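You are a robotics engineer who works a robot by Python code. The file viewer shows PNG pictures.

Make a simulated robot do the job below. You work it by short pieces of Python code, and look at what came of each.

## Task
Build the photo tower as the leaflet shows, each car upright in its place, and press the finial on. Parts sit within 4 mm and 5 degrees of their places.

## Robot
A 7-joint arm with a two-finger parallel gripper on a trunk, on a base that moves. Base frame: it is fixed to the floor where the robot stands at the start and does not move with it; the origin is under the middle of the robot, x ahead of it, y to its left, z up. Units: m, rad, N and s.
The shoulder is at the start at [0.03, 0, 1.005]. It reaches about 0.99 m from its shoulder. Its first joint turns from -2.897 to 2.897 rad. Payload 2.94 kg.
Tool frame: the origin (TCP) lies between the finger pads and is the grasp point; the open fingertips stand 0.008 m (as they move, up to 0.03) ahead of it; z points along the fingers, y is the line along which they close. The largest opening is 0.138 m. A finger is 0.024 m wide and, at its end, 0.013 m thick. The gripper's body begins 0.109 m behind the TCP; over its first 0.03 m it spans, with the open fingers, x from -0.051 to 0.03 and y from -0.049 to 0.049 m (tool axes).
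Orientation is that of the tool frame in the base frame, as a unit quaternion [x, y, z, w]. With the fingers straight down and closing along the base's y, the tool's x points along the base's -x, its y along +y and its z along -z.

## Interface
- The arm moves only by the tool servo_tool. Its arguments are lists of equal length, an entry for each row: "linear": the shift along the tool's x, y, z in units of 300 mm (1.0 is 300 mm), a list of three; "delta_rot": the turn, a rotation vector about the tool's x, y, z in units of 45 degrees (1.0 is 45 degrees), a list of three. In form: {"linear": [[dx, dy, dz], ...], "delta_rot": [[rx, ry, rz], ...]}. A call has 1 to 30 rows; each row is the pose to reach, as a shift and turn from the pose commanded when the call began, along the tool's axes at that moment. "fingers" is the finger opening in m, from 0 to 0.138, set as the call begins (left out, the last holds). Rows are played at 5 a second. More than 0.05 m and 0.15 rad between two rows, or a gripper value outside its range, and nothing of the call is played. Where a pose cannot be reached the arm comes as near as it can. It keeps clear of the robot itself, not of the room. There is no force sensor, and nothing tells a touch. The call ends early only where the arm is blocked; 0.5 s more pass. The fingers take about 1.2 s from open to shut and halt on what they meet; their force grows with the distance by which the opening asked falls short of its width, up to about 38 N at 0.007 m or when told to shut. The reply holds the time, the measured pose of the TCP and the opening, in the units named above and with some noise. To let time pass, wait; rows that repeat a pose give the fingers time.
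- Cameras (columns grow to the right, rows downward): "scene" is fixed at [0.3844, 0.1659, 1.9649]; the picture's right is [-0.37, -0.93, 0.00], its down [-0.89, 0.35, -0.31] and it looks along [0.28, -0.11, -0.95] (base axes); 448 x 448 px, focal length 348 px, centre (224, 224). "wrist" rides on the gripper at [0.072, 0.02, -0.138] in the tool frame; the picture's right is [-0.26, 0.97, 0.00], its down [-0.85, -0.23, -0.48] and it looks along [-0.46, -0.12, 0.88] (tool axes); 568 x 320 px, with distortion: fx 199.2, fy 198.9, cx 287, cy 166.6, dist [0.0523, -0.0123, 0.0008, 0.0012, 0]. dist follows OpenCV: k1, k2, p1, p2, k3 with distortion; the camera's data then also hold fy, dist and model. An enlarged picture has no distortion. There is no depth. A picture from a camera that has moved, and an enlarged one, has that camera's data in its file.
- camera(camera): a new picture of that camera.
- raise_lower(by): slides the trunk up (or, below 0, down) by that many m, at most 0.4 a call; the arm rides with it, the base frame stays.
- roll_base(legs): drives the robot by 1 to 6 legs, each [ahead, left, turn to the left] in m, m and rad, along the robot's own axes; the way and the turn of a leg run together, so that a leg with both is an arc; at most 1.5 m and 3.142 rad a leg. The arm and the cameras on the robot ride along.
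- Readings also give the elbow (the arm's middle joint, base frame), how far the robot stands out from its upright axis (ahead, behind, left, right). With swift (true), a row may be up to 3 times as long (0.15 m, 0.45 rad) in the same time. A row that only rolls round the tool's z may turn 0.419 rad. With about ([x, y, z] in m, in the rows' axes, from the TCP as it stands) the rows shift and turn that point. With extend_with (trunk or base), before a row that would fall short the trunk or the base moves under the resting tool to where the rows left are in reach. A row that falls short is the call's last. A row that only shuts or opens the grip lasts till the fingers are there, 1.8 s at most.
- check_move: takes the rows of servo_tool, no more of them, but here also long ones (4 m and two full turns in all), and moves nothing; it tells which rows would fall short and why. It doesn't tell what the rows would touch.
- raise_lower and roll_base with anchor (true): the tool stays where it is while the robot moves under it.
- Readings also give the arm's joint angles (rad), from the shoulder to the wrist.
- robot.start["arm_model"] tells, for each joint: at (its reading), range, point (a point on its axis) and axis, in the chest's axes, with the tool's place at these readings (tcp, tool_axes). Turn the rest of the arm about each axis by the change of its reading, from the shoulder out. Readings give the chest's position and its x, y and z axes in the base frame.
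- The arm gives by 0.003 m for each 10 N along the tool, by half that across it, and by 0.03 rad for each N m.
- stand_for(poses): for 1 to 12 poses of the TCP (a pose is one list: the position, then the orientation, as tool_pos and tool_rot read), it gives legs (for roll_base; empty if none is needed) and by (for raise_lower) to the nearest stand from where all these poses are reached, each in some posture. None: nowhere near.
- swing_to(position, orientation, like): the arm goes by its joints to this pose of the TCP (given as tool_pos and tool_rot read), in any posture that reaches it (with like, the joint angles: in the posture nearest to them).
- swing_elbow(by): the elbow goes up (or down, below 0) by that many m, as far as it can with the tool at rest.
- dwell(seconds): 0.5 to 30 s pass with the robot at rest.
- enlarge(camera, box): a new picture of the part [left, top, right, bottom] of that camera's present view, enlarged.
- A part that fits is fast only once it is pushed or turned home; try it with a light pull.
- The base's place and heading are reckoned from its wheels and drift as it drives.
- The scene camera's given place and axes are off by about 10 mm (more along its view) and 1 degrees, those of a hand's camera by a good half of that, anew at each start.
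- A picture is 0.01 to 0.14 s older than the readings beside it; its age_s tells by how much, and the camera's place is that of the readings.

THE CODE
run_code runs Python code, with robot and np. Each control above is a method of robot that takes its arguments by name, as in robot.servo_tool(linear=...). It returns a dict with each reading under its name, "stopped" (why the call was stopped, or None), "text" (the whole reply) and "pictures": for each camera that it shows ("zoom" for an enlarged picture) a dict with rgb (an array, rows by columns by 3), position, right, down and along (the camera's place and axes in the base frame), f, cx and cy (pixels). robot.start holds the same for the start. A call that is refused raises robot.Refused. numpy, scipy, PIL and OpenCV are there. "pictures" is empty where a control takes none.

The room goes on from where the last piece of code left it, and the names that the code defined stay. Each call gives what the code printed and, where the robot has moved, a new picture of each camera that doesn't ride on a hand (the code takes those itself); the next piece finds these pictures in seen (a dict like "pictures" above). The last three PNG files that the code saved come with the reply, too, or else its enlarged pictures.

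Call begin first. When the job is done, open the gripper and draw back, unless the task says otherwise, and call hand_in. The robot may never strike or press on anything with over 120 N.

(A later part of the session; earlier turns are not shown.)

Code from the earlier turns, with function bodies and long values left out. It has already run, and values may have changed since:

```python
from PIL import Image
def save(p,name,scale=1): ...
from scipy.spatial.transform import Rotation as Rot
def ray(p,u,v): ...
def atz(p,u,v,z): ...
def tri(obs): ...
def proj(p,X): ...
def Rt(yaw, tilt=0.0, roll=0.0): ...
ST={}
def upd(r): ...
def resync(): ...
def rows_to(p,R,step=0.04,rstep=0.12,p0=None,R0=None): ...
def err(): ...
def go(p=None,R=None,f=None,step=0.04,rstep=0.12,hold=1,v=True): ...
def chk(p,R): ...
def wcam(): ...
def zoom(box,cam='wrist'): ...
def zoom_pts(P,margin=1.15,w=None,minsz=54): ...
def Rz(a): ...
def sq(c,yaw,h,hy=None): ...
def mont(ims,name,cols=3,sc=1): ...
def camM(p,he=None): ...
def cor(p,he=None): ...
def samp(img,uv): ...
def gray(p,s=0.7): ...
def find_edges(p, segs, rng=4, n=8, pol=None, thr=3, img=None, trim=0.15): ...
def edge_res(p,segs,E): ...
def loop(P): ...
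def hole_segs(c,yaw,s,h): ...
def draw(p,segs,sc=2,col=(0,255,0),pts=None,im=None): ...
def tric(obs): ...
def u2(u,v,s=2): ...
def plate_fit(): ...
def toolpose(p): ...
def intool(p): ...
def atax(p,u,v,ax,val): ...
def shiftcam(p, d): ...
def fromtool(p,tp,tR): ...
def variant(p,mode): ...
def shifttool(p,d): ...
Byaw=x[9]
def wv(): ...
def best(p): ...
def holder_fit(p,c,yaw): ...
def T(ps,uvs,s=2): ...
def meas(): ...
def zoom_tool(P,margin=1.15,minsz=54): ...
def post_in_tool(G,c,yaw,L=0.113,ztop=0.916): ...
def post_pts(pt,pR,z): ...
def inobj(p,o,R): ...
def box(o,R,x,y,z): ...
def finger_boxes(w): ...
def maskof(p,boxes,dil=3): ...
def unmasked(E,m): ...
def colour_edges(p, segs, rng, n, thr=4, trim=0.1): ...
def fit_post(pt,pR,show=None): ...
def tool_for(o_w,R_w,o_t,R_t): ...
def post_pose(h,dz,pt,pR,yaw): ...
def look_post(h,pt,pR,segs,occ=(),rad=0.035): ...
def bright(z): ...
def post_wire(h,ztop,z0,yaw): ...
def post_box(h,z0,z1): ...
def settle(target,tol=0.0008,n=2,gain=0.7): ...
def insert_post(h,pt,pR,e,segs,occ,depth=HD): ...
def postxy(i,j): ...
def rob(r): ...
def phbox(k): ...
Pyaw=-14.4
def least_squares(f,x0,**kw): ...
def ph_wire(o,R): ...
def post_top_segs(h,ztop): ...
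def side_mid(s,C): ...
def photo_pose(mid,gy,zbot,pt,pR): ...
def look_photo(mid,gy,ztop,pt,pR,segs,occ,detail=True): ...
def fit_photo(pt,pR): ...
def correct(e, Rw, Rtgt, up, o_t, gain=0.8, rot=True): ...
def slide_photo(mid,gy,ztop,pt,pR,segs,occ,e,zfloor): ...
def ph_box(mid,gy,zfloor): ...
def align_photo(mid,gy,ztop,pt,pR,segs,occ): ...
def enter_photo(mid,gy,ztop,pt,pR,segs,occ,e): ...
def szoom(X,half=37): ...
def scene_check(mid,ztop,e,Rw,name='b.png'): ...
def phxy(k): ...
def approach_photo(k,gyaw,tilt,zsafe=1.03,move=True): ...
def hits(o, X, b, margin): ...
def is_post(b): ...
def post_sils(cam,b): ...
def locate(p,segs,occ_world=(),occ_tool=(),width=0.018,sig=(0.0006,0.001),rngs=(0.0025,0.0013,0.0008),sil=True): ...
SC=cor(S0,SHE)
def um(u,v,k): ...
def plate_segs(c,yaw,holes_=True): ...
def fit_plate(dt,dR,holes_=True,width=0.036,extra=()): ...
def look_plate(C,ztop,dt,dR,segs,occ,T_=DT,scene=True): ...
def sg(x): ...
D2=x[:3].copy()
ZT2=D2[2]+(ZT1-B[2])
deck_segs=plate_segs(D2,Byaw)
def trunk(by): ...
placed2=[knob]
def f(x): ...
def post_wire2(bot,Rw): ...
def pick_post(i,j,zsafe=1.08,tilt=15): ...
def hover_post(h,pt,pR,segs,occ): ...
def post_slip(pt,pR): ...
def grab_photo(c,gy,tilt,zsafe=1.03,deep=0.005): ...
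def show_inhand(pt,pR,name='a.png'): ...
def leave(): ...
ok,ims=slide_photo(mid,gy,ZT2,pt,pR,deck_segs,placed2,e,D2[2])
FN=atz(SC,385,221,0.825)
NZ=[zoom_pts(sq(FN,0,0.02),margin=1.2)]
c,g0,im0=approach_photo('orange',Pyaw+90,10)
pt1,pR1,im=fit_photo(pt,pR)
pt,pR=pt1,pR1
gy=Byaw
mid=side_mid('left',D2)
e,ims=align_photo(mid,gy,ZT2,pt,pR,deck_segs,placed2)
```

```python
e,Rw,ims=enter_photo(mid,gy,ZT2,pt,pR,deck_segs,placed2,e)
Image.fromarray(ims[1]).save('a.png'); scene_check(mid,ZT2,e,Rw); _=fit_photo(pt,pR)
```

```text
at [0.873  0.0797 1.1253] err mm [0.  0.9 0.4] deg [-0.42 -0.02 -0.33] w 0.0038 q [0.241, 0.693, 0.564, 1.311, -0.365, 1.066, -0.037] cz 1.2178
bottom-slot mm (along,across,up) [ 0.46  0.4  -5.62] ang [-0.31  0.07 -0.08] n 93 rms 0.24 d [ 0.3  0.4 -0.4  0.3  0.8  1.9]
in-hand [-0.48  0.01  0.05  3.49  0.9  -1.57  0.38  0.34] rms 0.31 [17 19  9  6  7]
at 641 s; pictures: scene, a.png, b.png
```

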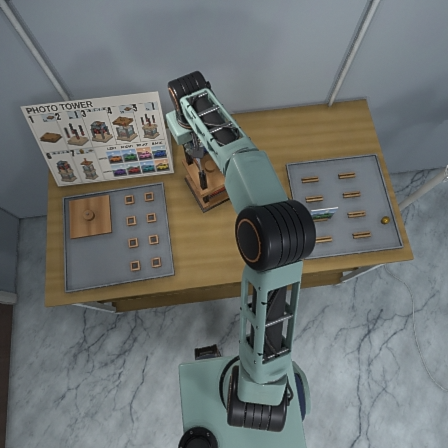

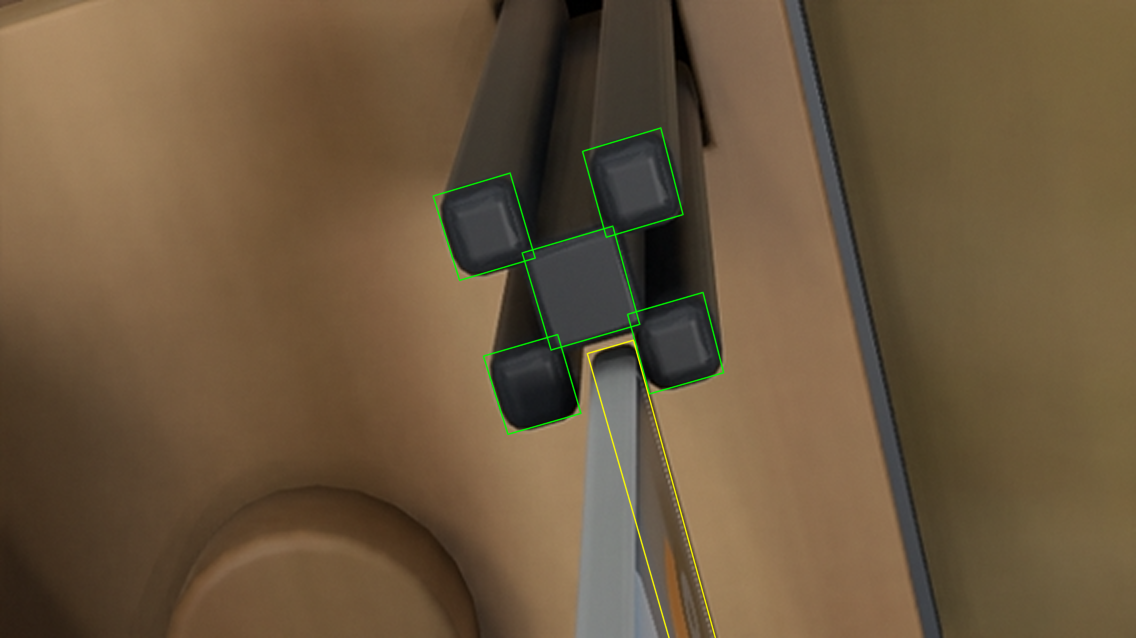

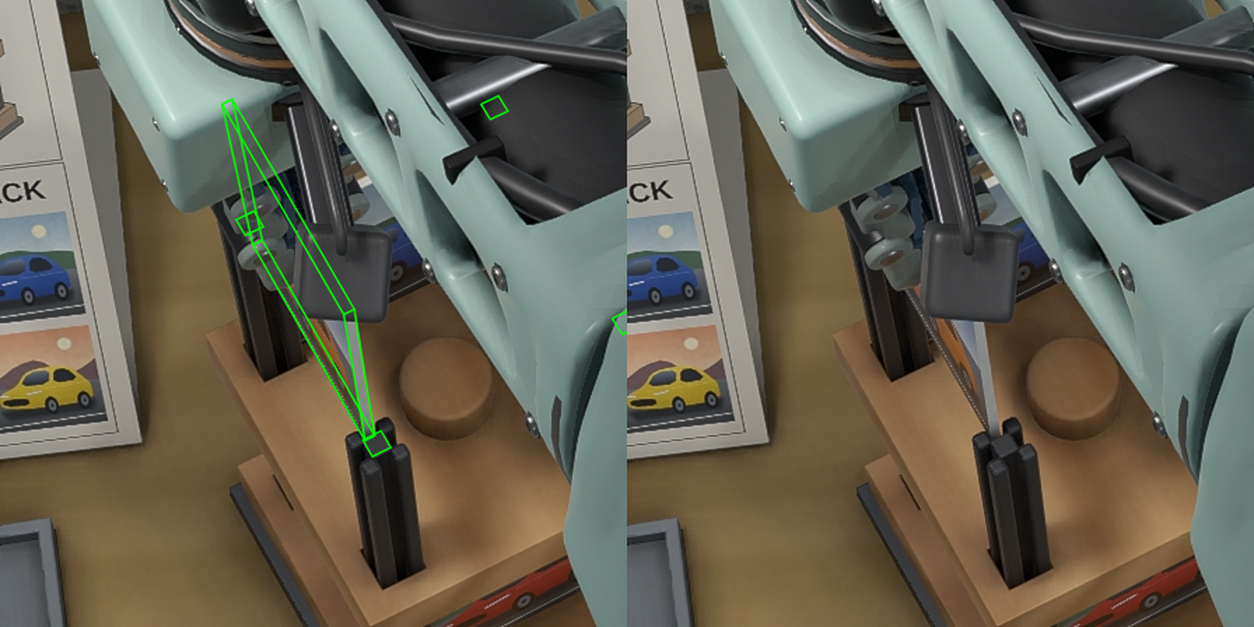

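```python
ok,ims=slide_photo(mid,gy,ZT2,pt,pR,deck_segs,placed2,e,D2[2]); print(ok)
Image.fromarray(ims[-1]).save('a.png')
assert ok
placed2.append(ph_box(mid,gy,D2[2]))
leave()
c,g0,im0=approach_photo('green',Pyaw-90,10); Image.fromarray(im0).save('b.png'); print(ST['r']['joint angles'],err())
```

```text
bottom-slot mm (along,across,up) [  0.26  -0.57 -19.98] ang [-0.24  0.04 -0.09] n 93 rms 0.28 d [ 0.2 -0.4 -0.6 -0.2  0.9  2.4]
bottom-slot mm (along,across,up) [ -0.36   0.26 -45.52] ang [-0.28  0.05 -0.05] n 88 rms 0.25 d [ 0.  -0.2  0.1 -0.3  0.8  2. ]
bottom-slot mm (along,across,up) [ -0.3   -0.97 -68.46] ang [-0.25  0.06 -0.11] n 92 rms 0.35 d [-0.3 -0.3  0.2 -0.9  1.1  1.9]
bottom-slot mm (along,across,up) [  0.41  -0.95 -92.85] ang [-0.34  0.01 -0.03] n 93 rms 0.29 d [ 0.6  0.2  0.3 -0.9  1.   2.1]
at [0.8724 0.0801 1.0349] err mm [-0.2  0.4  0.8] deg [-0.33  0.23 -0.21] w 0.0038 q [0.237, 0.796, 0.539, 1.41, -0.438, 0.887, 0.014] cz 1.2174
bottom-slot mm (along,across,up) [ -0.9    0.61 -95.74] ang [-0.07  0.26  0.03] n 91 rms 0.31 d [-0.1 -0.9 -0.2 -0.2  1.1  2.3]
True
photo top offset mm [-0.59  1.36] yaw -0.44 lean deg -3.42 foot offset [ -0.6  -3.7 -84.8] [25  3 25  3 25 25] 0.33
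[0.492, 0.798, -0.061, 1.602, -0.18, 0.661, 1.173] (array([-1.5586,  0.4191,  1.7   ]), array([-0.1992,  0.1555,  0.0402]))
at 661 s; pictures: scene, a.png, b.png
```

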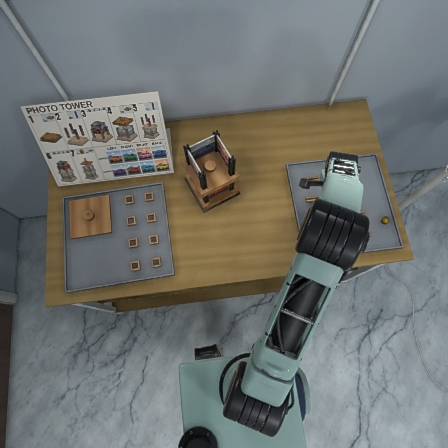

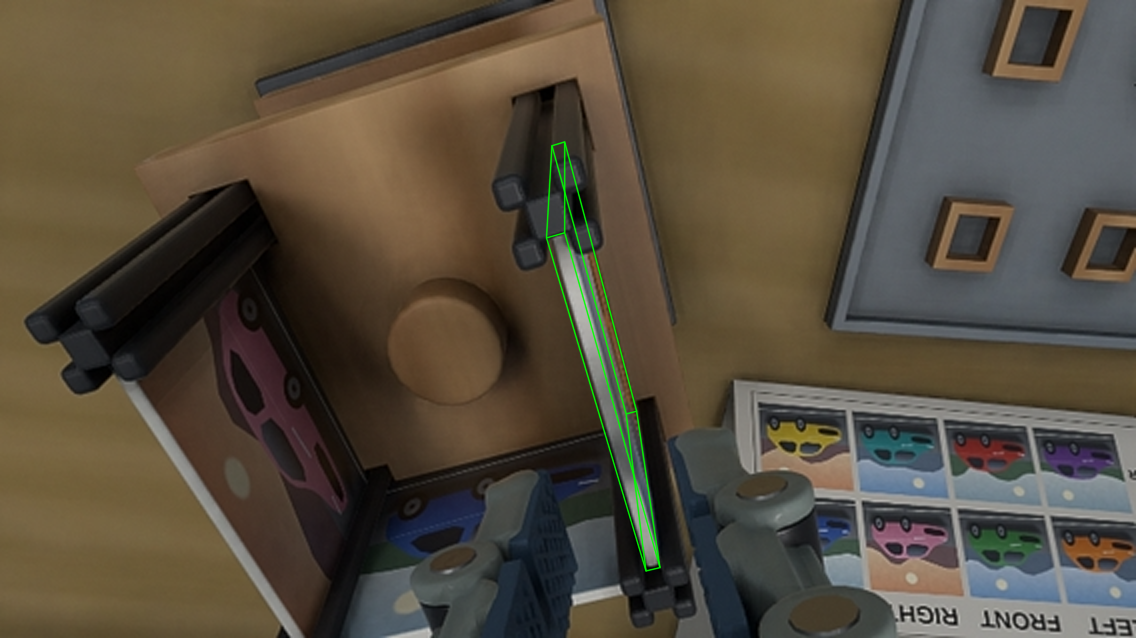

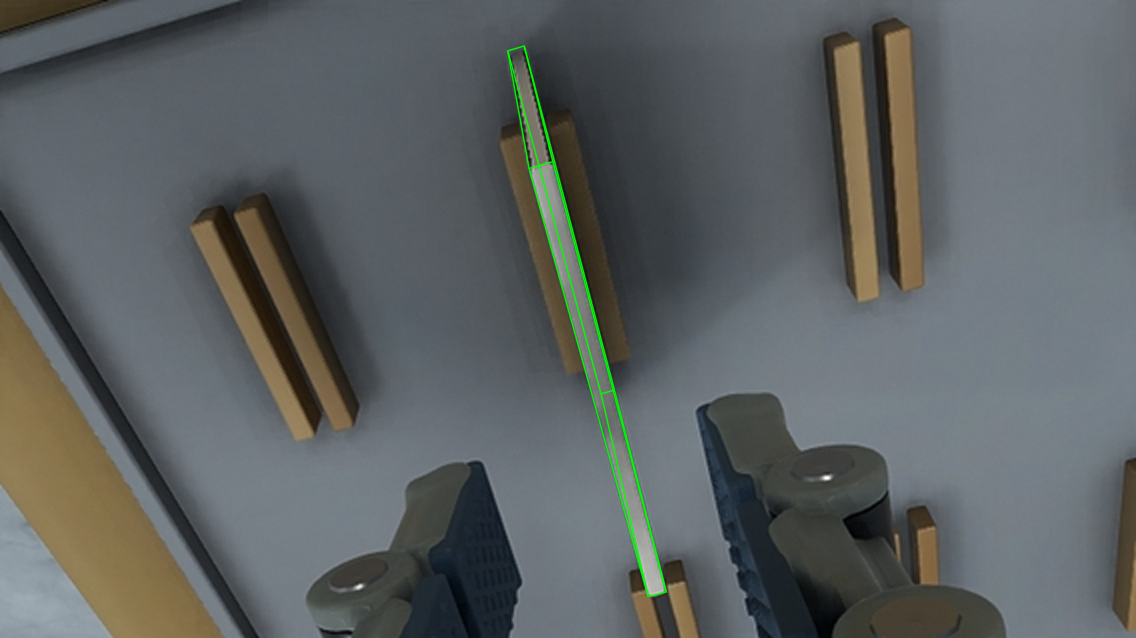

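```python
pt,pR=grab_photo(c,g0,10,zsafe=1.025)
go([0.66,-0.06,1.06],Rt(-83,10),hold=2)
pt1,pR1,im=fit_photo(pt,pR); z=show_inhand(pt1,pR1)
```

```text
settled [ 1.4 -0.5 -0.2]
width 0.0041
at [ 0.6595 -0.0581  1.0621] err mm [-0.5  1.9  2.1] deg [-0.01  0.2  -0.02] w 0.0041 q [0.22, 0.354, 0.073, 1.967, -0.26, 0.756, 1.229] cz 1.2184
in-hand [ 0.12 -0.3   0.02  3.44 -0.47  0.14 -0.02  0.03] rms 0.18 [20 20  9  6  8]
at 673 s; pictures: scene, a.png
```

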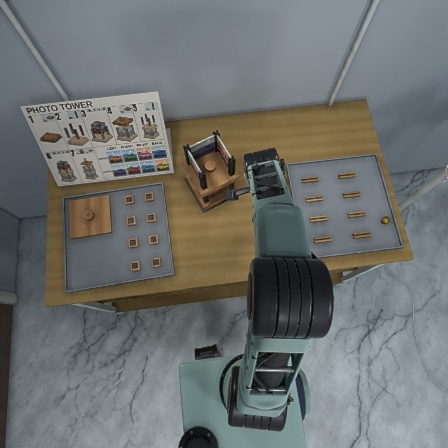

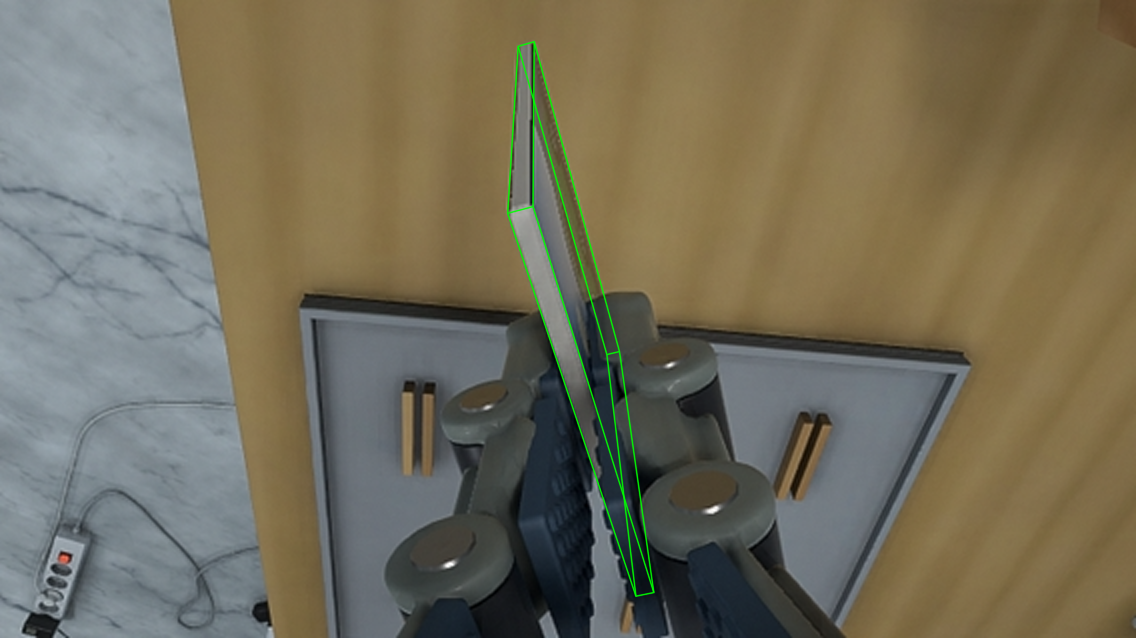

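```python
pt,pR=pt1,pR1
gy=Byaw-90; mid=side_mid('front',D2)
go([0.72,0.0,1.155],Rt(gy,10),hold=2)
_=fit_photo(pt,pR)
e,ims=align_photo(mid,gy,ZT2,pt,pR,deck_segs,placed2)
Image.fromarray(ims[0]).save('a.png');Image.fromarray(ims[1]).save('b.png')
```

```text
at [0.7205 0.0008 1.1559] err mm [0.5 0.8 0.9] deg [-0.01  0.2  -0.05] w 0.0041 q [0.087, 0.323, 0.119, 1.709, -0.23, 1.066, 1.328] cz 1.2184
in-hand [-0.   -0.04  0.01  0.75  0.02  0.02 -0.02  0.03] rms 0.16 [20 20  9  6  8]
at [0.8292 0.0249 1.1383] err mm [-0.3  0.9  0.8] deg [-0.31  0.32 -0.07] w 0.0041 q [-0.026, 0.621, 0.113, 1.297, -0.262, 1.199, 1.405] cz 1.2184
bottom-slot mm (along,across,up) [ 0.54 -1.25  9.39] ang [-0.27 -0.17 -0.07] n 27 rms 0.25 d [-0.3 -0.9  0.5 -0.   0.9  0.3]
bottom-slot mm (along,across,up) [-0.5  -0.6   1.61] ang [-0.4  -0.27 -0.04] n 28 rms 0.25 d [0.4 0.2 0.  0.6 0.6 0.3]
bottom-slot mm (along,across,up) [0.3  0.05 1.41] ang [-0.28 -0.15 -0.13] n 30 rms 0.22 d [-0.1 -0.3 -0.3  0.8  0.6 -0.3]
at 679 s; pictures: scene, a.png, b.png
```

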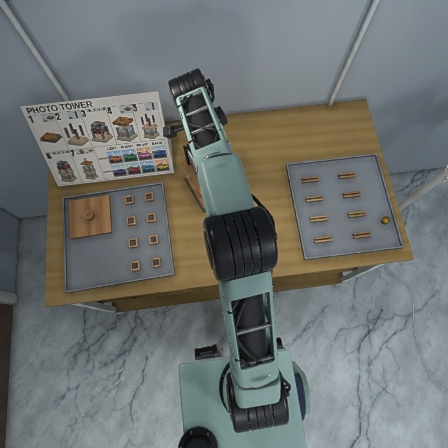

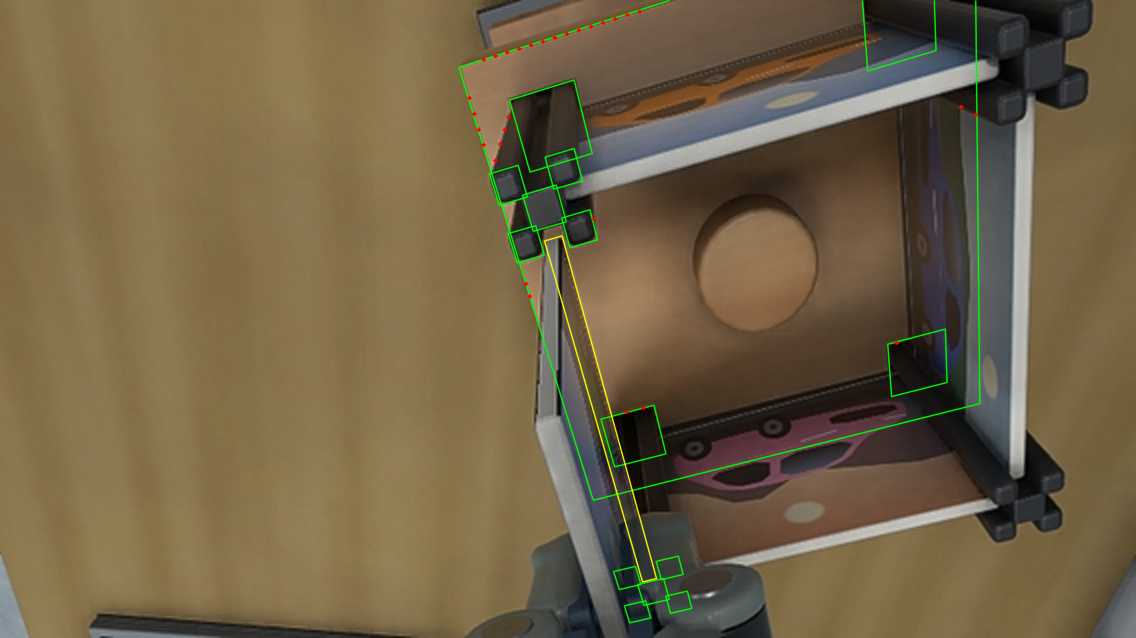

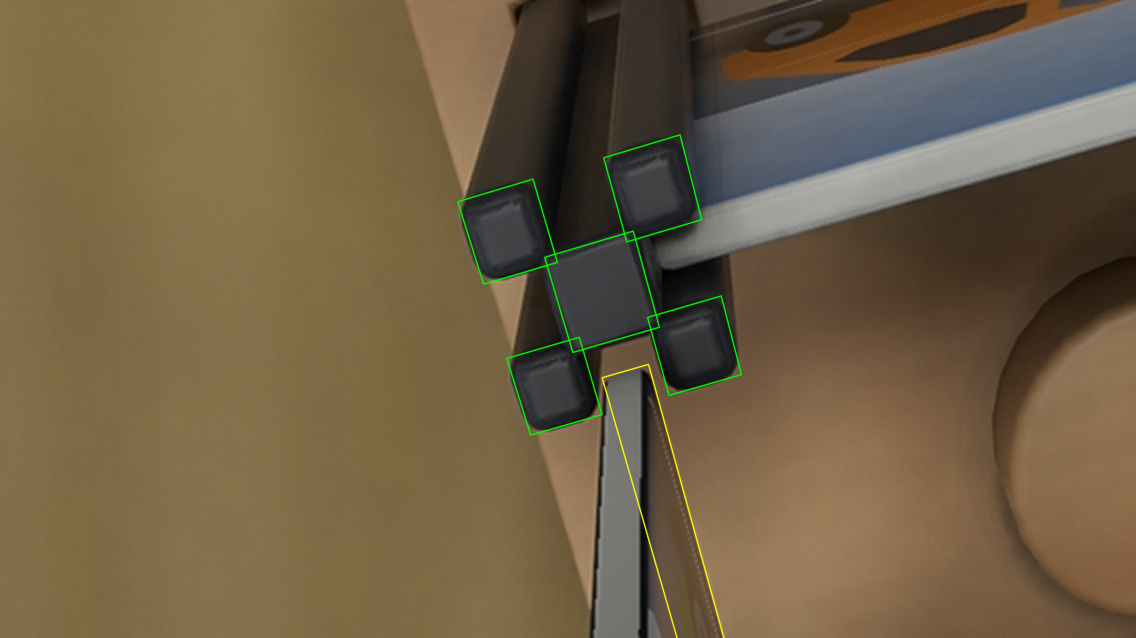

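```python
e,Rw,ims=enter_photo(mid,gy,ZT2,pt,pR,deck_segs,placed2,e)
Image.fromarray(ims[1]).save('a.png'); Image.fromarray(ims[0]).save('b.png'); _=fit_photo(pt,pR)
```

```text
at [0.8299 0.0249 1.1246] err mm [-0.6  0.7  0.5] deg [-0.47  0.52 -0.12] w 0.0041 q [-0.03, 0.637, 0.11, 1.309, -0.264, 1.171, 1.412] cz 1.2184
bottom-slot mm (along,across,up) [ 0.68  0.46 -4.81] ang [-0.21 -0.11 -0.1 ] n 29 rms 0.22 d [ 0.6 -0.7  0.2  0.5  0.5 -0.2]
in-hand [-0.82  0.25  0.   -1.17  1.62 -1.52 -0.05  0.29] rms 0.31 [19 20  9  6  7]
at 680 s; pictures: scene, a.png, b.png
```

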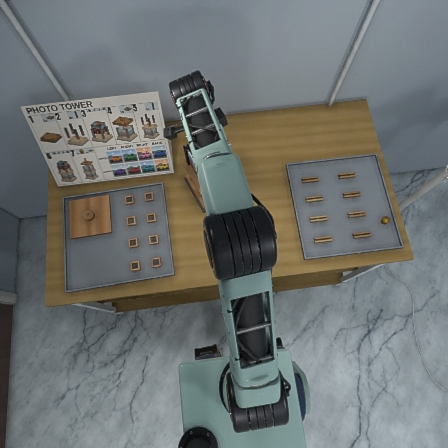

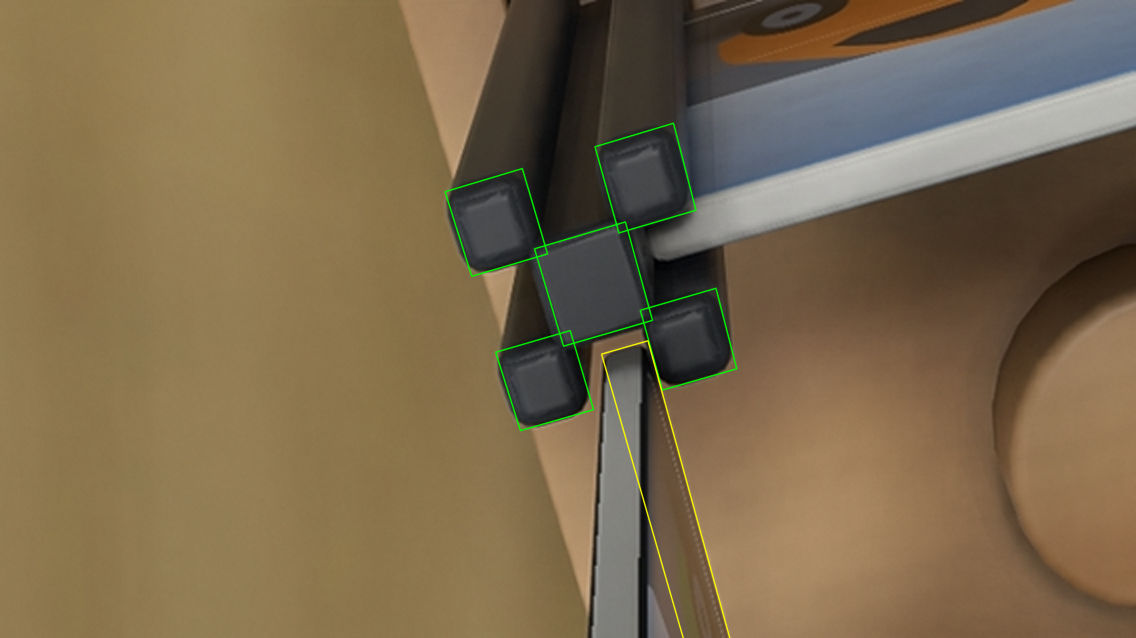

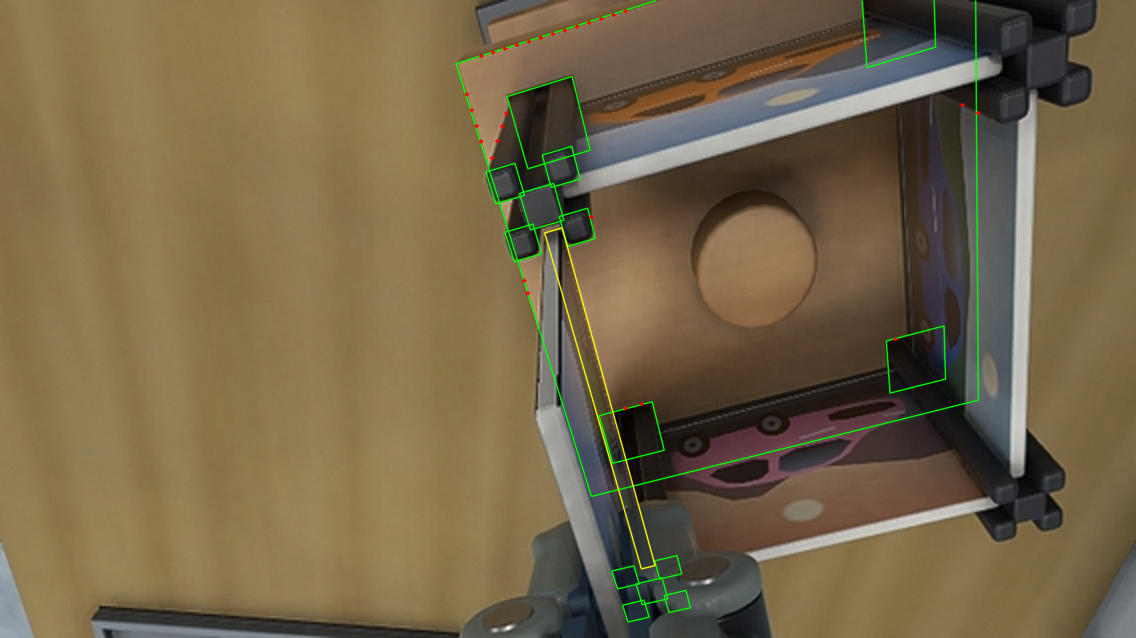

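```python
ok,ims=slide_photo(mid,gy,ZT2,pt,pR,deck_segs,placed2,e,D2[2]); print(ok)
assert ok
placed2.append(ph_box(mid,gy,D2[2]))
go([ST['cp'][0]-0.02,ST['cp'][1],1.12],v=False); go([0.76,0.25,1.10],Rt(-12,15),v=False)
RF=np.array([0.9232,0.4674,0.817]); RFyaw=-12
print(chk(RF+[0,0,0.034],Rt(-12,15)))
RZ=[];RP_=[]
for pos,yaw,tilt in [([0.86,0.45,0.94],-12,15),([0.90,0.47,0.90],-12,35),([0.90,0.44,0.91],45,25)]:
    go(pos,Rt(yaw,tilt),f=0.1,hold=3); RZ.append(zoom_pts(sq(RF,RFyaw,0.07),margin=1.1)); RP_.append(zoom_pts(sq(RF+[0,0,0.018],RFyaw,0.02),margin=1.1))
    if len(RZ)==1: s=szoom(D2+[0,0,0.02],half=42); save(s,'a.png',2)
mont(RZ,'b.png',2); mont(RP_,'c.png',2)
```

```text
bottom-slot mm (along,across,up) [ -0.37   0.29 -19.35] ang [-0.33 -0.11  0.01] n 31 rms 0.23 d [ 0.4 -0.5 -0.   0.7  0.4 -0.4]
bottom-slot mm (along,across,up) [  1.35  -0.08 -44.95] ang [-0.27 -0.08 -0.06] n 27 rms 0.21 d [-0.2 -0.7  0.4  0.5  0.7 -0.3]
bottom-slot mm (along,across,up) [ -0.21   0.18 -71.04] ang [-0.19 -0.15 -0.02] n 28 rms 0.23 d [-0.5 -0.2 -0.2  1.   0.8 -0.3]
bottom-slot mm (along,across,up) [ -0.32  -0.4  -92.01] ang [-0.16 -0.14 -0.13] n 27 rms 0.27 d [-0.6 -0.8  0.   0.5  0.8  0.1]
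at [0.8292 0.025  1.0358] err mm [-1.   0.3  2.7] deg [-0.46  0.36 -0.11] w 0.0041 q [-0.024, 0.733, 0.115, 1.414, -0.307, 0.979, 1.475] cz 1.2179
bottom-slot mm (along,across,up) [ -0.3    0.15 -93.98] ang [-0.27 -0.26  0.04] n 27 rms 0.21 d [ 0.6 -0.1  0.1  0.2  0.8  0.7]
True
every row is in reach
at [0.8601 0.451  0.9397] err mm [ 0.1  1.  -0.3] deg [-0.24  0.23 -0.08] w 0.1008 q [-0.581, 1.012, 0.326, 1.237, -0.63, 0.81, 1.108] cz 1.2179
at [0.8993 0.4709 0.8966] err mm [-0.7  0.9 -3.4] deg [-0.19  0.41  0.14] w 0.1008 q [-0.887, 1.091, -0.049, 1.297, -0.911, 0.504, 1.588] cz 1.2169
at [0.8992 0.4389 0.9092] err mm [-0.8 -1.1 -0.8] deg [-0.04  0.25 -0.19] w 0.1008 q [-0.157, 1.171, 0.747, 1.33, -0.895, 0.541, 0.077] cz 1.2169
at 701 s; pictures: scene, a.png, b.png, c.png
```

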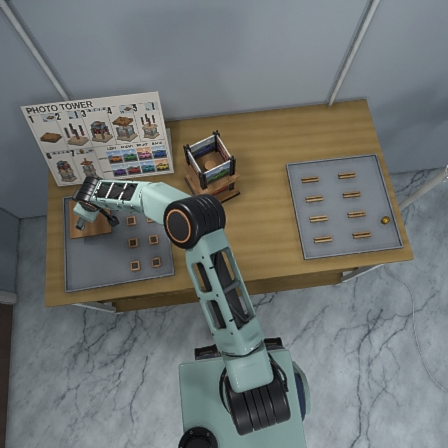

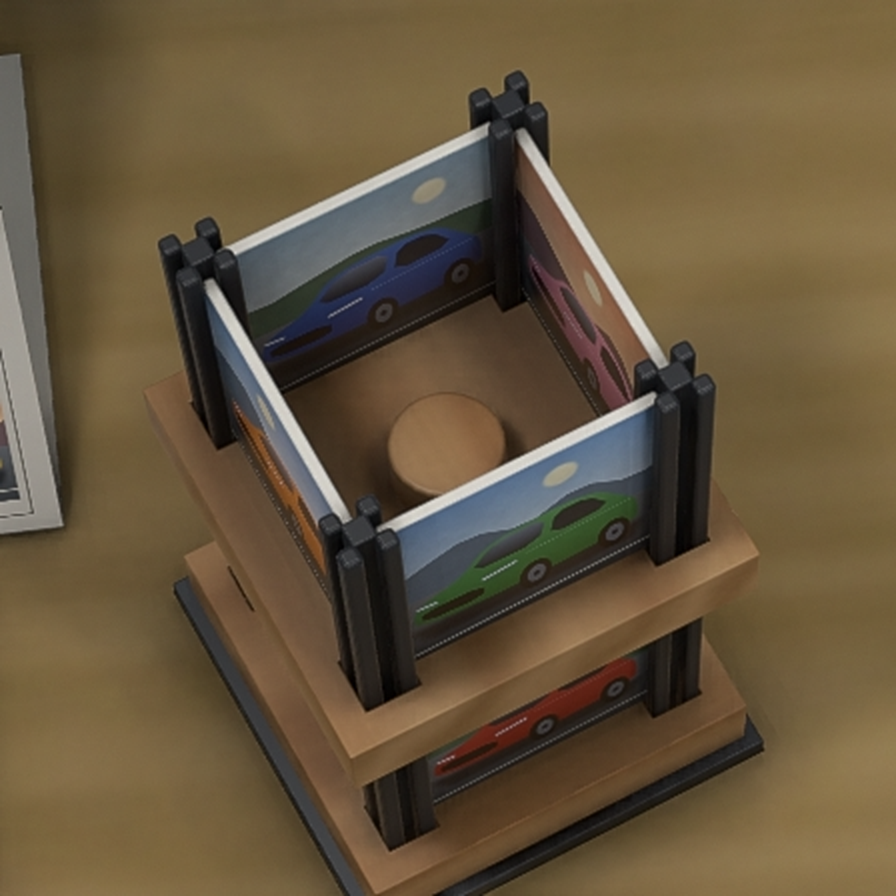

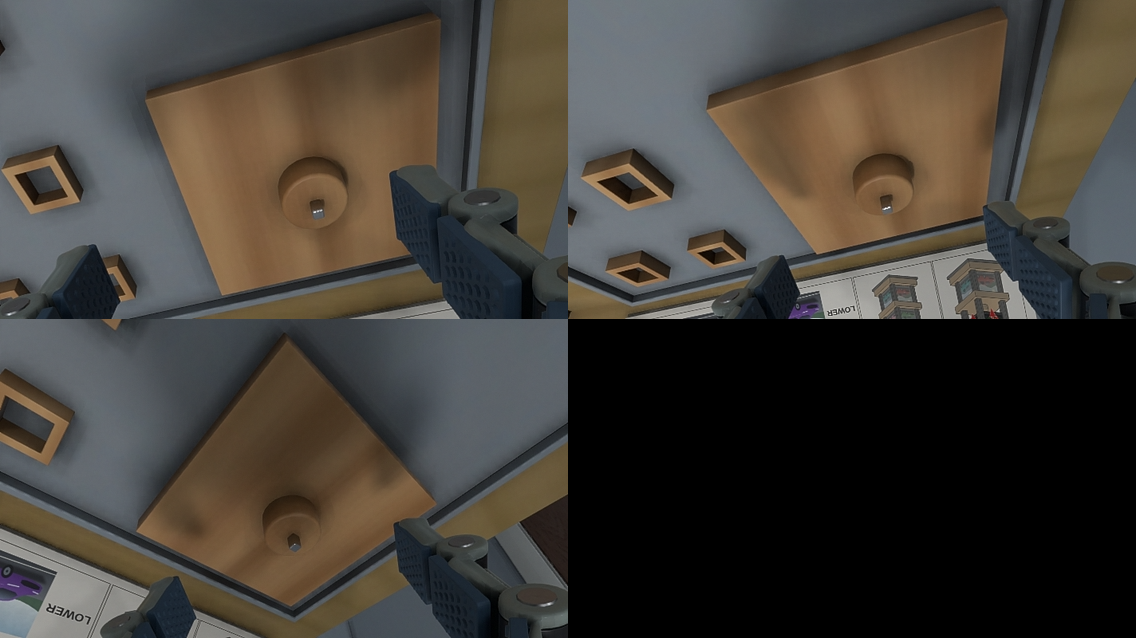

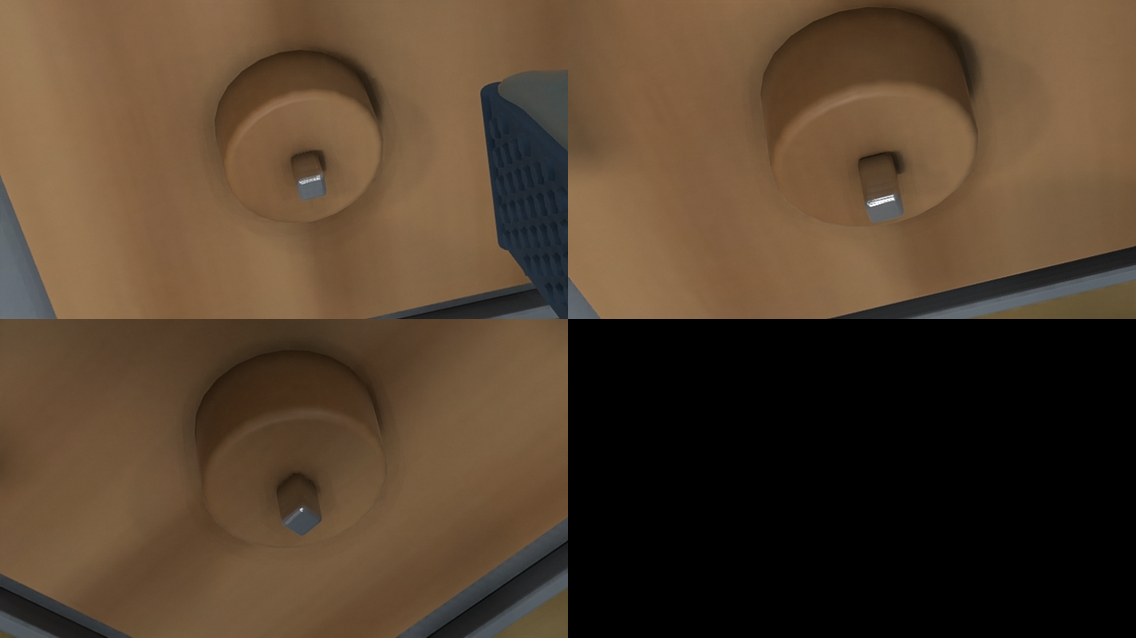

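```python
V=[best(p) for p in RZ]; x=np.r_[RF,RFyaw,0.0697]
sg=lambda x:loop(sq(x[:3],x[3],x[4]))
for rg in(4,2.5,2):
    Es=[unmasked(colour_edges(p,sg(x),rg,20,thr=3),maskof(intool(q),finger_boxes(0.1))) for p,q in zip(V,RZ)]
    s=least_squares(lambda x:np.concatenate([rob(edge_res(p,sg(x),E)) for p,E in zip(V,Es)]),x,x_scale=[1e-3]*3+[1,1e-3]); x=s.x
print(x,np.std(s.fun)); RF=x[:3].copy(); RFyaw=x[3]
pin=T(RP_,[(312,189),(885-568,210),(302,521-319)],s=1)
kt=T(RP_,[(303,157),(876-568,157),(294,481-319)],s=1)
print([atz(best(RP_[2]),*uv,pin[2]) for uv in [(282,199),(302,186),(322,201),(302,216)]])
Image.fromarray(draw(V[0],sg(x)+loop(sq(RF-[0,0,0.012],RFyaw,0.0697)))).save('a.png')
RP=Rt(RFyaw,15)
tgt=RF+[0,0,0.0318]-Rz(RFyaw)@[0.0058,0.0006,0]
go([0.90,0.46,0.92],RP,f=0.05,v=False); print(chk(tgt,RP))
go(tgt+[0,0,0.03],RP,v=False); go(tgt,RP,step=0.01,hold=2)
print((settle(tgt,tol=0.0006,n=3)*1000).round(1))
z=zoom_pts(sq(RF,RFyaw,0.07),margin=1.05)
Lc=locate(z,plate_segs(RF,RFyaw,False),width=0.05); print(Lc['d']*1000,Lc['rms'],Lc['R'].T@(RF-Lc['p']))
Image.fromarray(draw(Lc['cam'],plate_segs(RF,RFyaw,False))).save('b.png')
zz=zoom_pts(sq(RF+[0,0,0.008],RFyaw,0.025)); save(zz,'c.png',2)
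```

```text
[  0.9245   0.4684   0.8152 -12.3166   0.0702] 0.3866624558732331
[0.9246 0.4686 0.8438] [0.25 0.15 0.15]
[0.9247 0.4687 0.8322] [0.27 0.14 0.2 ]
[array([0.9254, 0.4647, 0.8438]), array([0.9209, 0.4663, 0.8438]), array([0.9226, 0.4718, 0.8438]), array([0.9275, 0.4705, 0.8438])]
every row is in reach
at [0.9171 0.4682 0.8495] err mm [-1.6 -0.9  2.5] deg [-0.11  0.22  0.14] w 0.05 q [-0.597, 1.391, 0.424, 0.742, -0.728, 0.927, 1.016] cz 1.2181
[0.1 0.  3.5]
[-0.0636  0.1484 -2.3909  0.2335  0.3598 -0.1997] 0.1195288776955907 [0.0029 0.0005 0.0333]
at 708 s; pictures: scene, a.png, b.png, c.png
```

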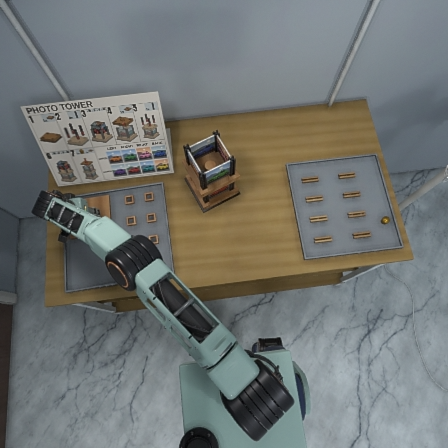

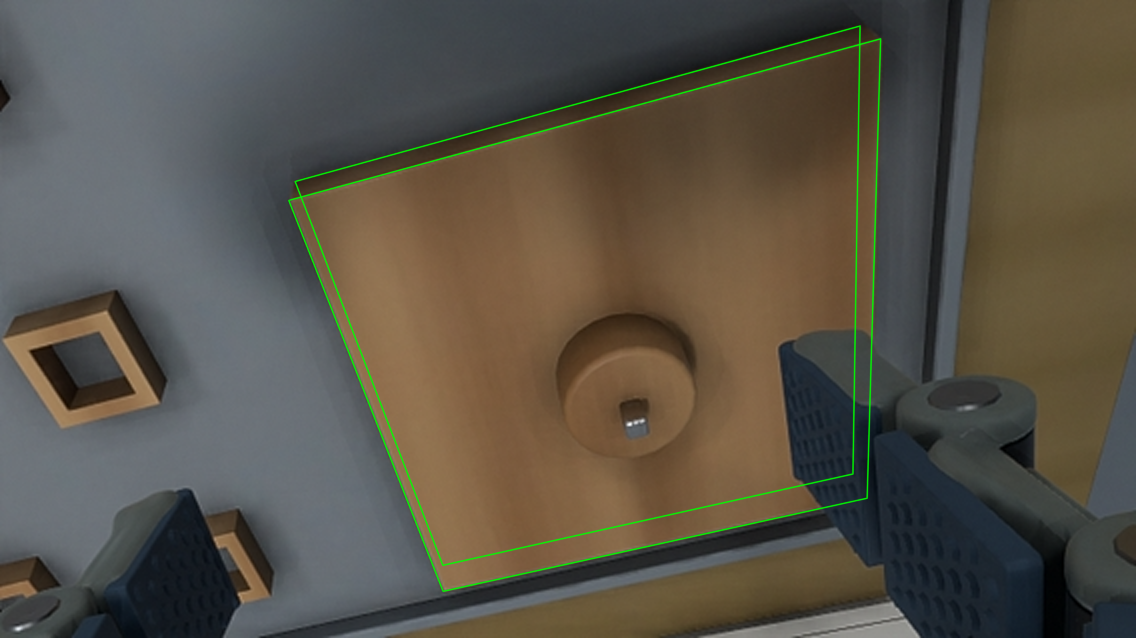

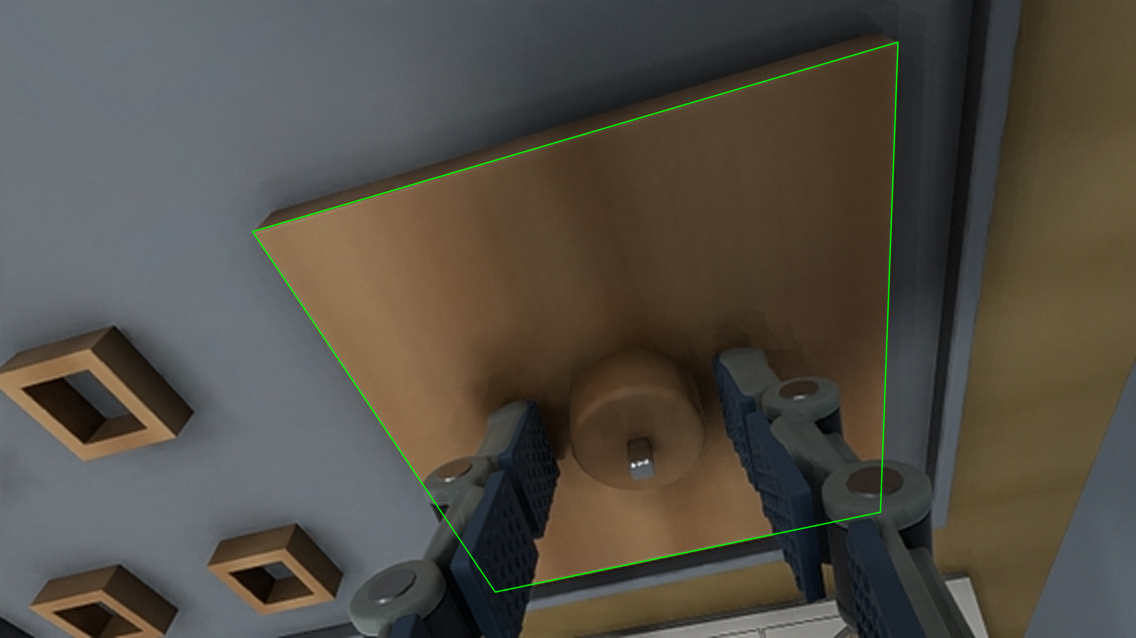

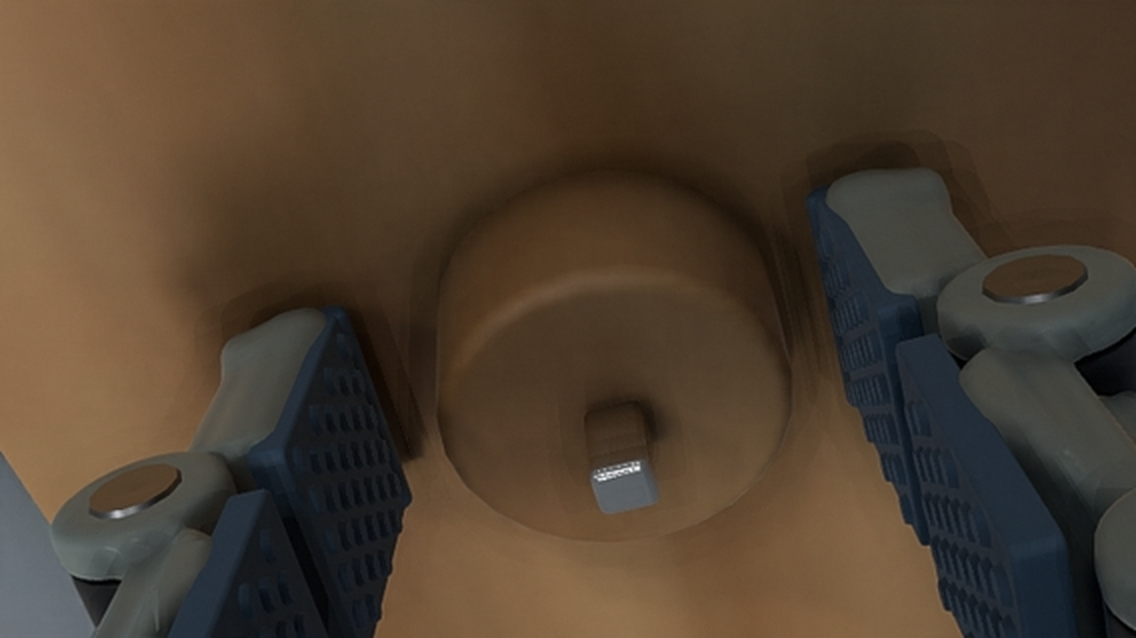

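```python
print(err(),ST['p'],ST['cp'])
RF[2]=0.8163
m=meas()[0]; go([ST['cp'][0],ST['cp'][1],m[2]+0.0005],step=0.003,hold=3)
tgt[2]=meas()[0][2]; print((settle(tgt,tol=0.0008,n=2)*1000).round(1),err())
go(f=0.0,hold=10); G=meas()
dt=G[1].T@(RF-G[0]); dR=G[1].T@Rz(RFyaw)
def fit_plate(dt,dR,holes_=False,width=0.036):
    z=zoom_tool(dt+sq([0,0,0],0,0.07)@dR.T,margin=1.05); zc=intool(z)
    m=maskof(zc,finger_boxes(width)+[box(dt,dR,(-0.018,0.018),(-0.018,0.018),(0,0.03))],3)
    L=np.array(plate_segs(np.zeros(3),0,holes_))
    def pose(x): return dt+dR@x[:3],dR@Rot.from_rotvec(x[3:]).as_matrix()
    def sg(x): o,R=pose(x); return o+L@R.T
    x=np.zeros(6)
    for rg in (3,2,1.5):
        E=unmasked(colour_edges(zc,sg(x),rg,-5,thr=2,trim=0.05),m)
        s=least_squares(lambda x:np.r_[rob(edge_res(zc,sg(x),E)/0.6),x/[0.002,0.002,0.002,0.02,0.02,0.02]],x,x_scale=1e-3); x=s.x
    print('plate in hand mm',(x[:3]*1000).round(2),'deg',np.degrees(x[3:]).round(2),len(E),np.std(edge_res(zc,sg(x),E)).round(2))
    o,R=pose(x); W=[(o+R@a,o+R@b) for a,b in loop(sq([0,0,0.0276],0,0.0028))+loop(sq([0,0,-0.012],0,0.0697))]
    return o,R,draw(zc,list(sg(x))+W,pts=[e[1] for e in E])
dt,dR,im=fit_plate(dt,dR)
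go(ST['cp']+[0,0,0.018],step=0.003,hold=3)
dt,dR,im=fit_plate(dt,dR); Image.fromarray(im).save('a.png')
```

```text
(array([-0.2909, -0.5838, 10.3119]), array([-0.1379,  0.1074,  0.2537])) [0.9189 0.4694 0.8506] [0.9192 0.47   0.8403]
at [0.9175 0.4697 0.8492] err mm [-1.7 -0.3 -1.9] deg [-0.1   0.22  0.03] w 0.05 q [-0.6, 1.388, 0.421, 0.749, -0.724, 0.927, 1.019] cz 1.2175
[ 0.4 -0.   0.3] (array([-1.43  , -0.7521, -0.6679]), array([-0.096 ,  0.2171,  0.0262]))
at [0.9194 0.4691 0.8504] err mm [-1.4 -0.7 -0.7] deg [-0.1   0.22  0.03] w 0.0356 q [-0.6, 1.393, 0.422, 0.735, -0.723, 0.934, 1.011] cz 1.2175
plate in hand mm [-0.43 -0.16  0.57] deg [-0.37 -0.13  0.03] 151 0.17
at [0.9197 0.4691 0.8689] err mm [-1.1 -0.7 -0.2] deg [-0.1   0.22  0.03] w 0.0356 q [-0.595, 1.356, 0.424, 0.756, -0.714, 0.949, 1.009] cz 1.2175
plate in hand mm [ 0.28 -0.66  0.23] deg [ 1.09  0.17 -0.07] 145 0.41
at 715 s; pictures: scene, a.png
```

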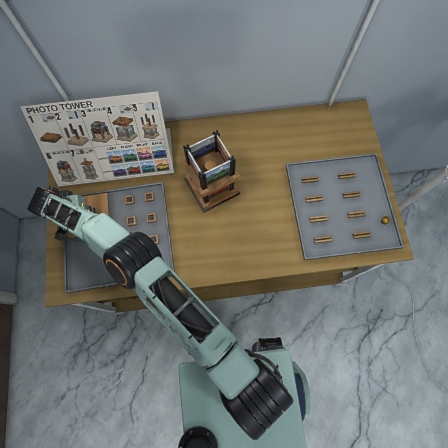

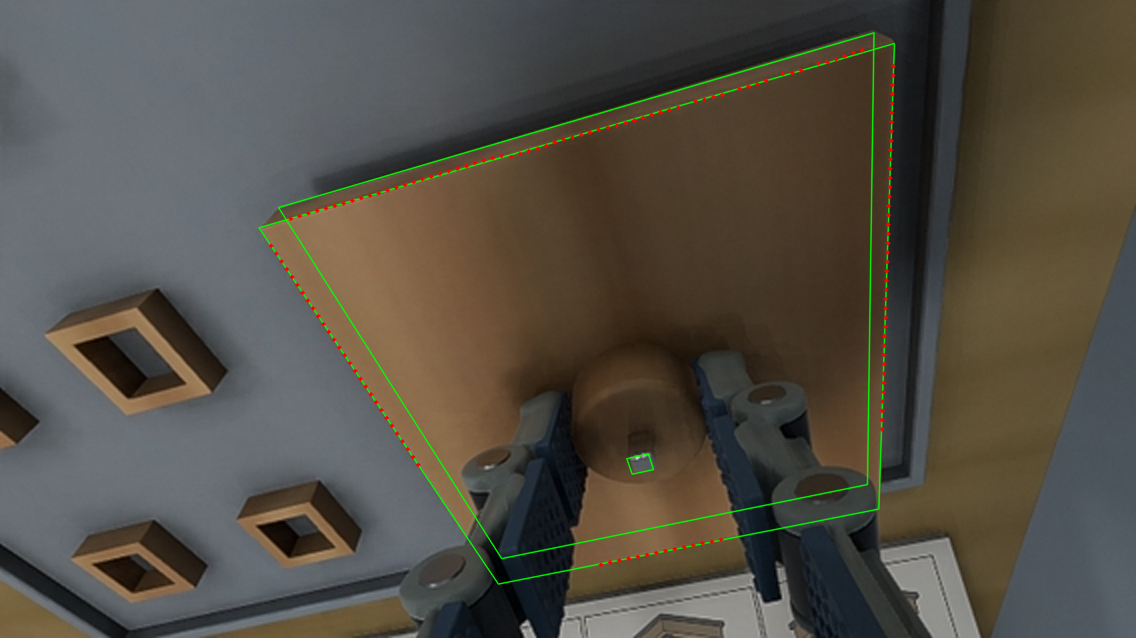

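```python
go(ST['cp']+[-0.01,0,0.04],step=0.01,v=False)
go([0.78,0.36,1.0],step=0.025,v=False)
go([0.68,0.10,1.12],Rt(Byaw,15),step=0.025,rstep=0.06,hold=3)
RT=0.012
def fit_roof(dt,dR,width=0.036):
    z=zoom_tool(dt+sq([0,0,0],0,0.07)@dR.T,margin=1.08); zc=intool(z)
    m=maskof(zc,finger_boxes(width),3)
    L=np.array(plate_segs(np.zeros(3),0,False)+[loop(sq([0,0,-RT],0,0.0697))[3]])
    def pose(x): return dt+dR@x[:3],dR@Rot.from_rotvec(x[3:]).as_matrix()
    def sg(x): o,R=pose(x); return o+L@R.T
    x=np.zeros(6)
    for rg in (3,2,1.5):
        E=unmasked(colour_edges(zc,sg(x),rg,-5,thr=2,trim=0.05),m)
        s=least_squares(lambda x:np.r_[rob(edge_res(zc,sg(x),E)/0.6),x/[0.002,0.002,0.002,0.02,0.02,0.02]],x,x_scale=1e-3); x=s.x
    print('roof in hand mm',(x[:3]*1000).round(2),'deg',np.degrees(x[3:]).round(2),np.bincount([e[0] for e in E]),np.std(edge_res(zc,sg(x),E)).round(2))
    o,R=pose(x); W=[(o+R@a,o+R@b) for a,b in loop(sq([0,0,0.0276],0,0.0028))]
    return o,R,draw(zc,list(sg(x))+W,pts=[e[1] for e in E])
dt0=G[1].T@(RF-G[0]); dR0=G[1].T@Rz(RFyaw)
dt,dR,im=fit_roof(dt0,dR0); Image.fromarray(im).save('a.png')
```

```text
at [0.6787 0.1017 1.1206] err mm [-1.3  1.7  0.6] deg [-0.01  0.04  0.02] w 0.0356 q [0.761, 0.136, 0.874, 2.15, -0.058, 0.653, -0.237] cz 1.2185
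roof in hand mm [-0.3  -0.71  0.55] deg [ 0.55 -0.02  0.18] [28 13 40 64 50] 0.23
at 722 s; pictures: scene, a.png
```

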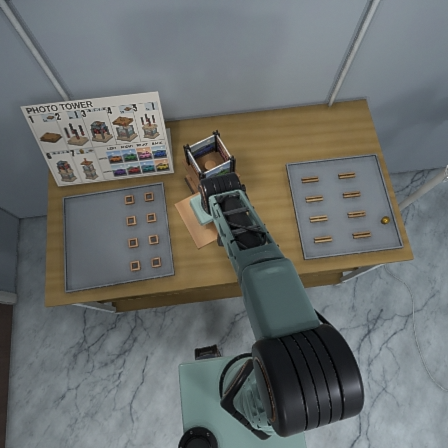

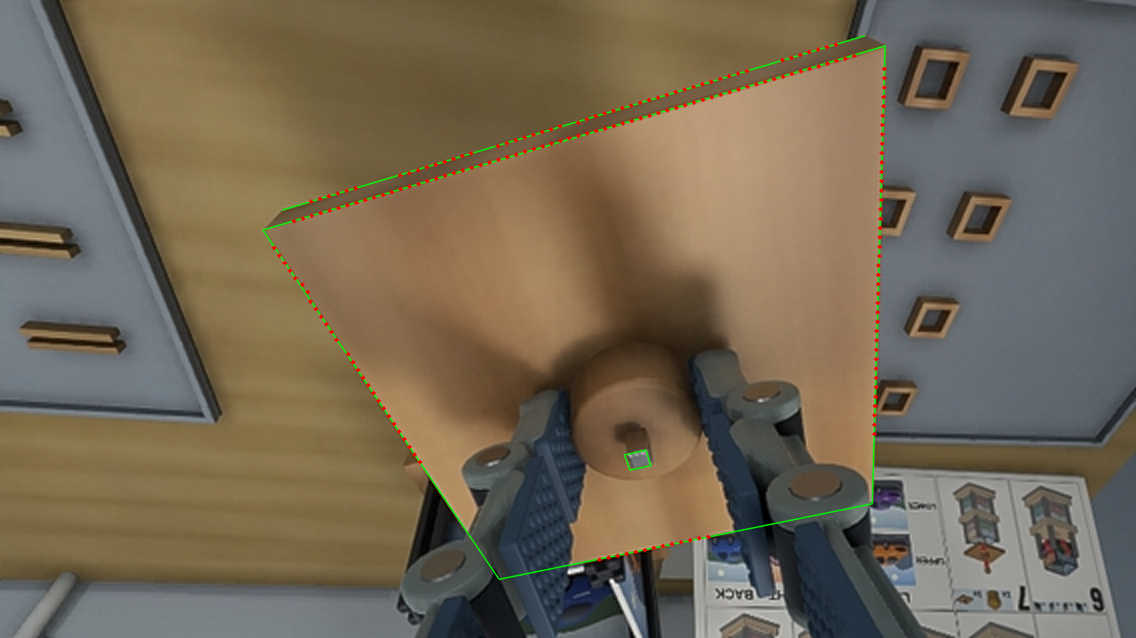

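```python
p,R=tool_for([D2[0],D2[1],ZT2+RT+0.010],Rz(Byaw),dt,dR); print(p,chk([p[0],p[1],1.12],R))
go([p[0],p[1],1.12],R,step=0.02,v=False); go(p,R,step=0.005,hold=2)
dt2,dR2,_=fit_roof(dt,dR)
e,Rw,ims=look_plate(D2,ZT2,dt,dR,deck_segs,placed2,T_=RT)
Image.fromarray(ims[0]).save('a.png');Image.fromarray(ims[1]).save('b.png')
```

```text
[0.8736 0.0299 1.1001] every row is in reach
at [0.8733 0.0283 1.1001] err mm [-0.3 -1.6 -0. ] deg [-0.26  0.08  0.06] w 0.0356 q [0.398, 0.71, 0.644, 1.41, -0.442, 0.909, -0.072] cz 1.218
roof in hand mm [-0.03  0.28 -0.14] deg [-0.27 -0.16 -0.1 ] [28 14 37 64 54] 0.19
underside-posts mm [-0.1  -0.82 10.59] ang [-0.31  0.01  0.09] n 37 rms 0.39 d [0.2 0.7 0.1 0.5 0.3 0.1]
at 726 s; pictures: scene, a.png, b.png
```

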